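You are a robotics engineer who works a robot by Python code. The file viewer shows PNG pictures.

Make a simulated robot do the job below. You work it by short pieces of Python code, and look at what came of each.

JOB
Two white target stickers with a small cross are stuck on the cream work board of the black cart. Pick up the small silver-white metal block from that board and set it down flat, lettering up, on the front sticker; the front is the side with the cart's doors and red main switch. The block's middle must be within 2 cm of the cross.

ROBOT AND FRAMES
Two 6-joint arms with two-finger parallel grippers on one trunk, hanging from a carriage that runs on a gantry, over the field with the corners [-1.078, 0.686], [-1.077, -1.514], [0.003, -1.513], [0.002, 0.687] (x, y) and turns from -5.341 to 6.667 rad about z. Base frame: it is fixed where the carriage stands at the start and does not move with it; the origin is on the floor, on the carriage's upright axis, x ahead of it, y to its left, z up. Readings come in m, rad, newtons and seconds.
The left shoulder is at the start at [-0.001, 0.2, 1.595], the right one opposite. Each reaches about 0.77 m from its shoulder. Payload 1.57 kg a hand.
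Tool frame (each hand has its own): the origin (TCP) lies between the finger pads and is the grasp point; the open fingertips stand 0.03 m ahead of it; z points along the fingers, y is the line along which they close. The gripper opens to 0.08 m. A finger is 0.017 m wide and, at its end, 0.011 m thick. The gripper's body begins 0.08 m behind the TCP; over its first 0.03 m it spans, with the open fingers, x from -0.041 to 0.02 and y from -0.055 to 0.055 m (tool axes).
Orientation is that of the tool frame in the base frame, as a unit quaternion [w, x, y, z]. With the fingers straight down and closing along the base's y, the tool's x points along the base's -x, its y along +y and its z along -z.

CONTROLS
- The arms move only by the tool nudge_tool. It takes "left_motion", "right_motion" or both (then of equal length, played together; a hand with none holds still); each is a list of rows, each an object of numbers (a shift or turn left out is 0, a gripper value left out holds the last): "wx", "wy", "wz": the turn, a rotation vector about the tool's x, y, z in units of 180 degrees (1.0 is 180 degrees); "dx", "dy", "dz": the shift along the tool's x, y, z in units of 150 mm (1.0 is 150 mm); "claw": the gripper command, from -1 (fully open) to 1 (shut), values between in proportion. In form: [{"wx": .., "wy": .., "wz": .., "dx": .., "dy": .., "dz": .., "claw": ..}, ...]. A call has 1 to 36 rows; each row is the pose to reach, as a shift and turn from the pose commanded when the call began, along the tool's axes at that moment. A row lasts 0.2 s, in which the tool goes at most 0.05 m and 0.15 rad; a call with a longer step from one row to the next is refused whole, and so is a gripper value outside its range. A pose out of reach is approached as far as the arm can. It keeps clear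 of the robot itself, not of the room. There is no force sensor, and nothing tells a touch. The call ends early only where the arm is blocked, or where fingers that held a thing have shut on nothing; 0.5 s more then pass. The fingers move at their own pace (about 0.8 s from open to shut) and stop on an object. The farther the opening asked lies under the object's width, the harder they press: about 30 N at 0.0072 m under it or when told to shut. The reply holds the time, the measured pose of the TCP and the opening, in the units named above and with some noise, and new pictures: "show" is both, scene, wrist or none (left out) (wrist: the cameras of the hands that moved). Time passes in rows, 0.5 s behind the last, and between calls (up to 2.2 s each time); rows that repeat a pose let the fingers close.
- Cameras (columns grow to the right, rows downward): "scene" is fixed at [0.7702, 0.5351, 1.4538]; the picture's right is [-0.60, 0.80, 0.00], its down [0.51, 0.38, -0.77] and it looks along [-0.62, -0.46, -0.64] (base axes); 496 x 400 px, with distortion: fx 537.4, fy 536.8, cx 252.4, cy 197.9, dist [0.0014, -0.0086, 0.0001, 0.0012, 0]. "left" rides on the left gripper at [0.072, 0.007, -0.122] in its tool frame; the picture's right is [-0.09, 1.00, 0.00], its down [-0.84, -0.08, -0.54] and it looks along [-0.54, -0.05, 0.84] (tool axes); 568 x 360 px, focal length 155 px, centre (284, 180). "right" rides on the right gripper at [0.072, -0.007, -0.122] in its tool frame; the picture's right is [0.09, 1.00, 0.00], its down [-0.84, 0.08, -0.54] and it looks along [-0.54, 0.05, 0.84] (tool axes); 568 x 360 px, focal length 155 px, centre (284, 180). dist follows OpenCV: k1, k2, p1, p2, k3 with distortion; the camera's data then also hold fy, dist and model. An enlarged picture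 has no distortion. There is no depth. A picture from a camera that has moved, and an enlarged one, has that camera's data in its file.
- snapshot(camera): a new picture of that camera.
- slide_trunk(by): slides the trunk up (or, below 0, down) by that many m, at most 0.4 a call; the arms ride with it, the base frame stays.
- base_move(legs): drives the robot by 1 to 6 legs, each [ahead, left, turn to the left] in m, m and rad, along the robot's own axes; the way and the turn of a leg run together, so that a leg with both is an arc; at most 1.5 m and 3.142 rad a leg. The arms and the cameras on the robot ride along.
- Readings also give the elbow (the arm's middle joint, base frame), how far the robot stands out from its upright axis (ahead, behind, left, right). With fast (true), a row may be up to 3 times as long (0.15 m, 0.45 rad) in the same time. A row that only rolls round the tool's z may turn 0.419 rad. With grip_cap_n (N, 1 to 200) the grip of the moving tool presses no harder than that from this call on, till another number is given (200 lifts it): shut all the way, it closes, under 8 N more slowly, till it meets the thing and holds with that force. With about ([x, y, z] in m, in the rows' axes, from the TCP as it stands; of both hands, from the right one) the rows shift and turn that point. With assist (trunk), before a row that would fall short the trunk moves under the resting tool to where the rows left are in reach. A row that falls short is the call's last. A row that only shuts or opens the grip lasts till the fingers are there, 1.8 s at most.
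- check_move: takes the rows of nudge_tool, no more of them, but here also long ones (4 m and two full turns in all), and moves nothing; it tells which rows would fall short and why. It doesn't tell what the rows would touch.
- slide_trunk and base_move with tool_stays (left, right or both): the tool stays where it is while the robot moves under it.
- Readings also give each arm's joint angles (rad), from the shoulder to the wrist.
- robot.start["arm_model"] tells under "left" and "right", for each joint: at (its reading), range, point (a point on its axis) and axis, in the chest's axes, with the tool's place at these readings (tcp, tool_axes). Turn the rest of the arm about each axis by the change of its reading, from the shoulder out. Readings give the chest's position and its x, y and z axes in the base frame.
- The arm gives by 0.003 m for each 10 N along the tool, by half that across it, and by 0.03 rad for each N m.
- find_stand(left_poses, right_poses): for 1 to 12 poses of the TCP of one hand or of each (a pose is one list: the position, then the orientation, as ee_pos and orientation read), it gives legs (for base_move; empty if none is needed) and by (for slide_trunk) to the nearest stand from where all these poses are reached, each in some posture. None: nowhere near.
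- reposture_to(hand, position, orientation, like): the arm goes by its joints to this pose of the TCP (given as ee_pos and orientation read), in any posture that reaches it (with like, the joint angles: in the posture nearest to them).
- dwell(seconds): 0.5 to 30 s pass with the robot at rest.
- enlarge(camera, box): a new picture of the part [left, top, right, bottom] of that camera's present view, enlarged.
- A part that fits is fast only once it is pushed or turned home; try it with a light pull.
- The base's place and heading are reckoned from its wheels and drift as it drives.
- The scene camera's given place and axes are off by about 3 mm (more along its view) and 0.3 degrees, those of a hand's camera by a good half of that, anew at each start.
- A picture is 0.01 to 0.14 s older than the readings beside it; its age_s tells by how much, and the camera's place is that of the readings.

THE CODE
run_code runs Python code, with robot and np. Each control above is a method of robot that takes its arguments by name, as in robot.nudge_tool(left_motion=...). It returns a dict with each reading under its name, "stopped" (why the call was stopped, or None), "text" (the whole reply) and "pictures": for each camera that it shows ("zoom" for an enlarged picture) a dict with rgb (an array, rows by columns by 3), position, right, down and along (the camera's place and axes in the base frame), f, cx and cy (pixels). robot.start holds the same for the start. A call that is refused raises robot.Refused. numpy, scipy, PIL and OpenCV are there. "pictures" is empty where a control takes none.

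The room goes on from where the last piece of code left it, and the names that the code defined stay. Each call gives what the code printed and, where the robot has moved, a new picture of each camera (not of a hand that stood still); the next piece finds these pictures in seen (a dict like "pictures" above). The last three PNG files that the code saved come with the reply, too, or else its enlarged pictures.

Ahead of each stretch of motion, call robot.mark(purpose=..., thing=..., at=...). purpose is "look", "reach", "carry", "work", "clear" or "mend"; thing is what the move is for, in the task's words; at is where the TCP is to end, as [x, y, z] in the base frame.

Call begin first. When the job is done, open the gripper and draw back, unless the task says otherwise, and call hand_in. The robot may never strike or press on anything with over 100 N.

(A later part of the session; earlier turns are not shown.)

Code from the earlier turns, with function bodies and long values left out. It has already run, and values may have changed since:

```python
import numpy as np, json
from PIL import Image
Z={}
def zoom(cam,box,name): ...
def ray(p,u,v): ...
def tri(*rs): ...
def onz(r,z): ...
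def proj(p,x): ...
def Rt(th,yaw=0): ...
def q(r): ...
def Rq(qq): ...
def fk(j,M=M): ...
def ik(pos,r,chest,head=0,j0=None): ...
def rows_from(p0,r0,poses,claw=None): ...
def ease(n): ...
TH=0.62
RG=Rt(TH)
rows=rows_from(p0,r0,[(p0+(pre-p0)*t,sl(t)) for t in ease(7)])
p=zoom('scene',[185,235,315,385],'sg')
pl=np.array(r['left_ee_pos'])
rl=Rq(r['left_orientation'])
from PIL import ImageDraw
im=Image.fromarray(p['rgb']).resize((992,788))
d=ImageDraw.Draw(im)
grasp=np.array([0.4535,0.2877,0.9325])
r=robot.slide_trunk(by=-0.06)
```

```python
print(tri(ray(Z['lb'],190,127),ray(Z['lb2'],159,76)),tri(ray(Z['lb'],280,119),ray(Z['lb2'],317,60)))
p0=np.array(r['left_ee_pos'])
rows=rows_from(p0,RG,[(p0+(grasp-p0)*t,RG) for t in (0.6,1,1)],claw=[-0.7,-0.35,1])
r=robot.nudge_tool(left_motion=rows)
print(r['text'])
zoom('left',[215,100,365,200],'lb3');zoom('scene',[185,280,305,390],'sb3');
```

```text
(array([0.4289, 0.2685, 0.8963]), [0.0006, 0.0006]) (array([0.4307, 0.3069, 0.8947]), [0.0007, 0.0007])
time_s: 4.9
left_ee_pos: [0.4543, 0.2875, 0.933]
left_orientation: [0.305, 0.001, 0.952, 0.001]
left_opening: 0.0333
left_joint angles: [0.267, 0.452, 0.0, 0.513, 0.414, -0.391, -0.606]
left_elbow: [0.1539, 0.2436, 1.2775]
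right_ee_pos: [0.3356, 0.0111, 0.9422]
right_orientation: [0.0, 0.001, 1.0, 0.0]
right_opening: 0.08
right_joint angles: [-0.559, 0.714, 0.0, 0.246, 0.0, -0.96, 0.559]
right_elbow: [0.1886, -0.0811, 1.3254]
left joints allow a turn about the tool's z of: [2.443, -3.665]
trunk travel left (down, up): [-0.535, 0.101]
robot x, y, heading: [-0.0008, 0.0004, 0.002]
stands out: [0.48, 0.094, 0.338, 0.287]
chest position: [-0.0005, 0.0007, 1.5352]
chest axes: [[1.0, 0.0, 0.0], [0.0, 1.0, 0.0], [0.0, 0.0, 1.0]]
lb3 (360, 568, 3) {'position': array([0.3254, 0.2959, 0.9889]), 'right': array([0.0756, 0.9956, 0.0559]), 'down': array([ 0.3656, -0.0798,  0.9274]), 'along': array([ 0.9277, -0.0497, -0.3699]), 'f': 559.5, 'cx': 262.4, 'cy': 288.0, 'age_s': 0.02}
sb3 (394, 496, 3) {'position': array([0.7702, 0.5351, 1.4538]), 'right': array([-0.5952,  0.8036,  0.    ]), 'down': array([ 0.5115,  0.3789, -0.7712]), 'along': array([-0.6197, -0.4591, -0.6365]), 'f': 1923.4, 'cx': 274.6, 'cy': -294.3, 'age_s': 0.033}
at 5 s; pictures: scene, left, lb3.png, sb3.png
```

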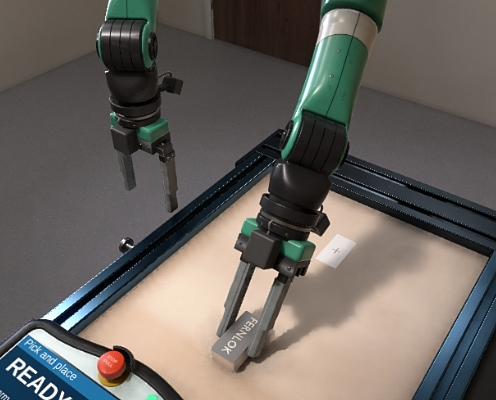

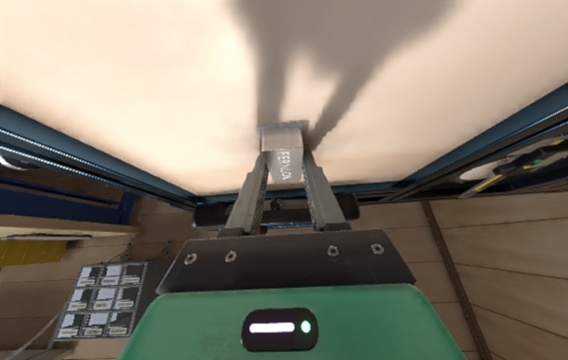

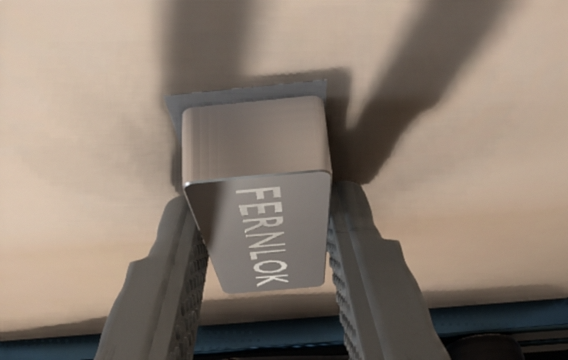

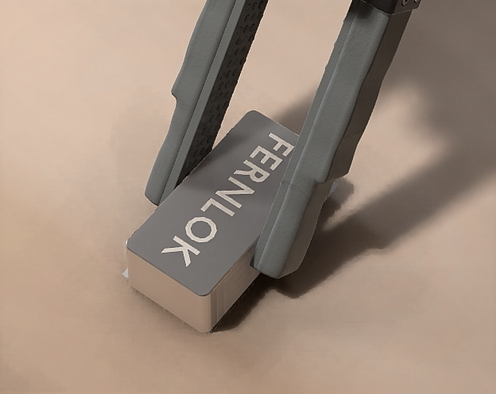

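```python
delta=np.array([-0.2138,0.0135,0.0])
def bez(t,A,B,C,D): return (1-t)**3*A+3*(1-t)**2*t*B+3*(1-t)*t*t*C+t**3*D
place=grasp+delta
ts=[0.05,0.13,0.23,0.34,0.45,0.56,0.67,0.77,0.85,0.91,0.955,0.985,1.0]
poses=[(bez(t,grasp,grasp+[0,0,0.08],place+[0,0,0.06],place),RG) for t in ts]
rows=rows_from(grasp,RG,poses)
c=robot.check_move(left_motion=rows)['text'];print(c)
if 'every row is in reach' in c:
    robot.mark(purpose='carry',thing='small silver-white metal block',at=[float(x) for x in place])
    r=robot.nudge_tool(left_motion=rows)
    print(r['text'])
    zoom('left',[215,100,365,200],'lb4');zoom('scene',[285,195,395,295],'sb4');
```

```text
every row is in reach
time_s: 7.9
left_ee_pos: [0.2406, 0.3021, 0.933]
left_orientation: [0.305, 0.001, 0.952, 0.0]
left_opening: 0.0333
left_joint angles: [0.747, -0.288, 0.0, 1.475, 0.586, -0.794, -1.082]
left_elbow: [-0.0403, 0.1641, 1.2366]
right_ee_pos: [0.3355, 0.0111, 0.9421]
right_orientation: [0.0, 0.001, 1.0, 0.0]
right_opening: 0.08
right_joint angles: [-0.559, 0.714, 0.0, 0.246, 0.0, -0.96, 0.559]
right_elbow: [0.1886, -0.0811, 1.3254]
left joints allow a turn about the tool's z of: [1.92, -4.014]
trunk travel left (down, up): [-0.535, 0.101]
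robot x, y, heading: [-0.0008, 0.0004, 0.002]
stands out: [0.387, 0.111, 0.353, 0.287]
chest position: [-0.0005, 0.0007, 1.5352]
chest axes: [[1.0, 0.0, 0.0], [0.0, 1.0, 0.0], [0.0, 0.0, 1.0]]
lb4 (360, 568, 3) {'position': array([0.1127, 0.3074, 0.9892]), 'right': array([0.0757, 0.9956, 0.0552]), 'down': array([ 0.3656, -0.0792,  0.9274]), 'along': array([ 0.9277, -0.0501, -0.37  ]), 'f': 559.5, 'cx': 262.4, 'cy': 288.0, 'age_s': 0.042}
sb4 (394, 496, 3) {'position': array([0.7702, 0.5351, 1.4538]), 'right': array([-0.5952,  0.8036,  0.    ]), 'down': array([ 0.5115,  0.3789, -0.7712]), 'along': array([-0.6197, -0.4591, -0.6365]), 'f': 2117.2, 'cx': -96.9, 'cy': 11.2, 'age_s': 0.021}
at 8 s; pictures: scene, left, lb4.png, sb4.png
```

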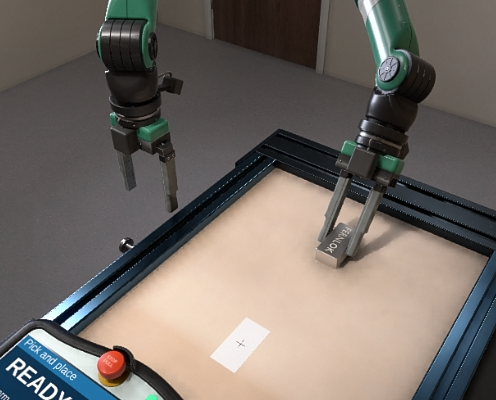

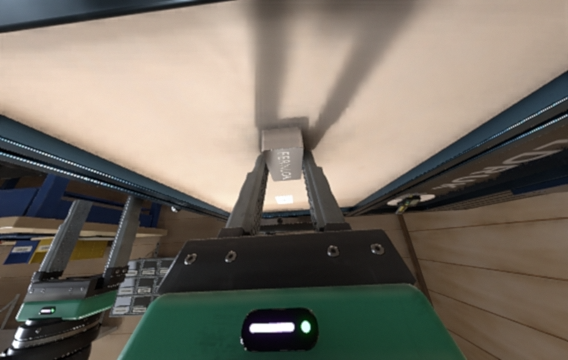

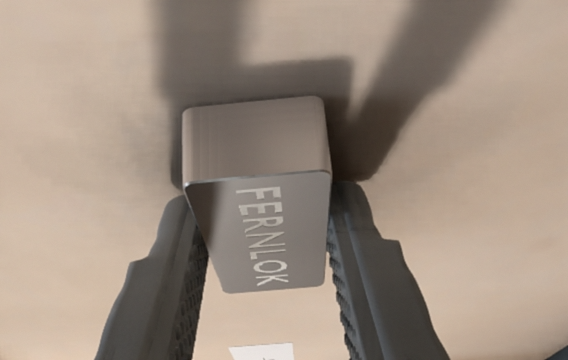

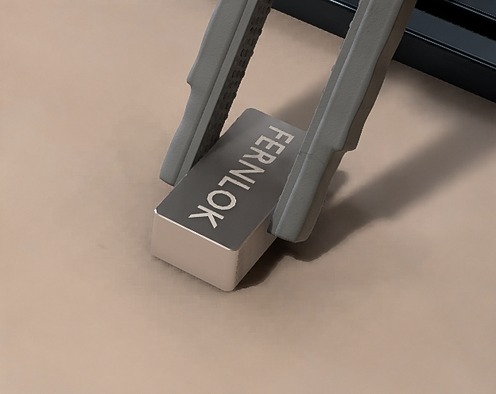

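```python
end=place+[-0.015,0,0.11]
poses=[(place,RG)]+[(place+(end-place)*t,Rt(TH+0.26*t)) for t in ease(5)]
rows=rows_from(place,RG,poses,claw=-1)
c=robot.check_move(left_motion=rows)['text'];print(c)
if 'every row is in reach' in c:
    robot.mark(purpose='clear',thing='small silver-white metal block',at=[float(x) for x in end])
    r=robot.nudge_tool(left_motion=rows)
    print(r['text'])
    p=zoom('scene',[295,205,380,285],'sb5')
    print('cross raised to block top',proj(p,[0.2531,0.3035,0.9194]))
```

```text
left hand would fall short: row 5, 6 (row 5: joint 5 at its end (1 is at the shoulder); short by 0.028 m and 0.07 rad; another posture of the arm reaches the last pose; with assist the robot looks for a place from which the rows are in reach)
at 8 s; pictures: scene
```

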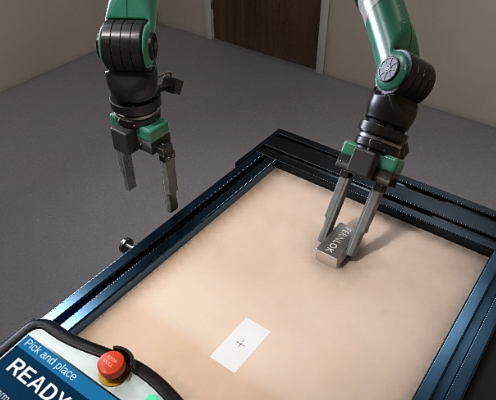

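```python
end=place+[0,0,0.095]
robot.mark(purpose='clear',thing='small silver-white metal block',at=[float(x) for x in end])
r=robot.nudge_tool(left_motion=[{'claw':-1}])
print(r['left_opening'],r['stopped'])
if r['left_opening']>0.06:
    r=robot.slide_trunk(by=0.095)
    print(r['text'])
    p=zoom('scene',[295,205,380,285],'sb5')
    print('cross raised to block top',proj(p,[0.2531,0.3035,0.9194]))
    p=zoom('left',[225,10,345,140],'lb5')
    print(proj(p,[0.253,0.301,0.92]))
```

```text
0.0801 None
time_s: 10.4
left_ee_pos: [0.2419, 0.301, 1.0268]
left_orientation: [0.305, 0.001, 0.952, 0.001]
left_opening: 0.0801
left_joint angles: [0.744, -0.29, 0.0, 1.473, 0.586, -0.791, -1.082]
left_elbow: [-0.0402, 0.1628, 1.3337]
right_ee_pos: [0.3361, 0.0107, 1.0353]
right_orientation: [0.0, 0.001, 1.0, 0.0]
right_opening: 0.08
right_joint angles: [-0.559, 0.712, 0.0, 0.248, 0.0, -0.96, 0.557]
right_elbow: [0.1882, -0.0793, 1.4207]
trunk travel left (down, up): [-0.63, 0.006]
robot x, y, heading: [-0.0008, 0.0004, 0.002]
stands out: [0.387, 0.111, 0.357, 0.287]
chest position: [-0.0008, 0.0006, 1.6294]
chest axes: [[1.0, 0.0, 0.0], [0.0, 1.0, 0.0], [0.0, 0.0, 1.0]]
sb5 (394, 496, 3) {'position': array([0.7702, 0.5351, 1.4538]), 'right': array([-0.5952,  0.8036,  0.    ]), 'down': array([ 0.5115,  0.3789, -0.7712]), 'along': array([-0.6197, -0.4591, -0.6365]), 'f': 2646.5, 'cx': -170.8, 'cy': -35.2, 'age_s': 0.036}
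cross raised to block top [249.04064419 171.43276409]
lb5 (360, 568, 3) {'position': array([0.111 , 0.3082, 1.0837]), 'right': array([0.0744, 0.9957, 0.0549]), 'down': array([ 0.3652, -0.0784,  0.9276]), 'along': array([ 0.928 , -0.049 , -0.3694]), 'f': 430.4, 'cx': 281.2, 'cy': 470.8, 'age_s': 0.024}
[268.70503169 248.61559391]
at 10 s; pictures: scene, right, left, sb5.png, lb5.png
```

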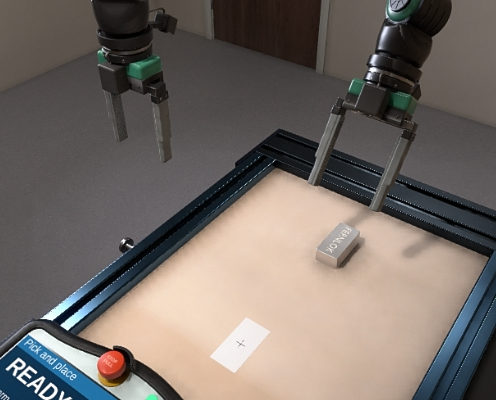

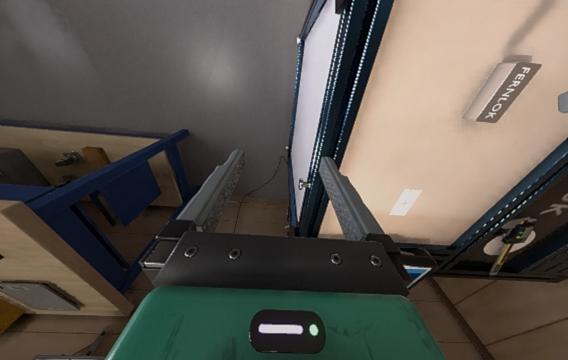

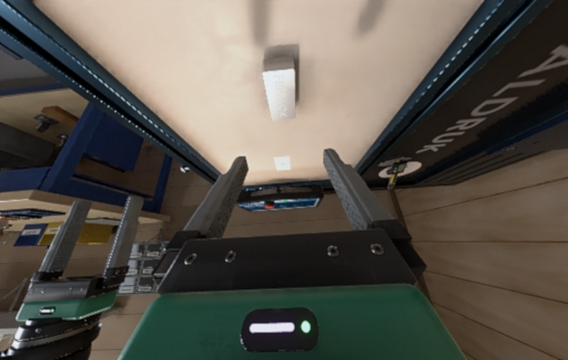

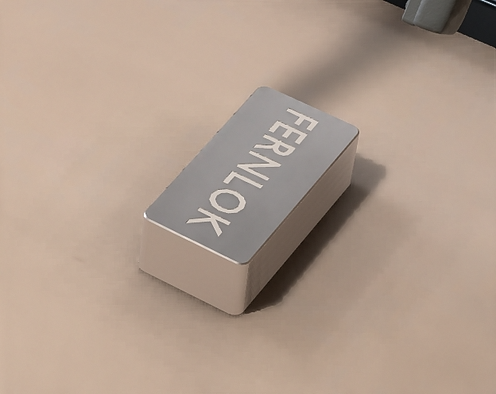

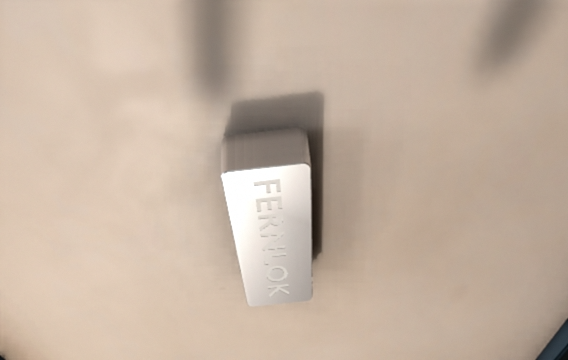

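Request:
hand_in()

```text
Handed in.
```

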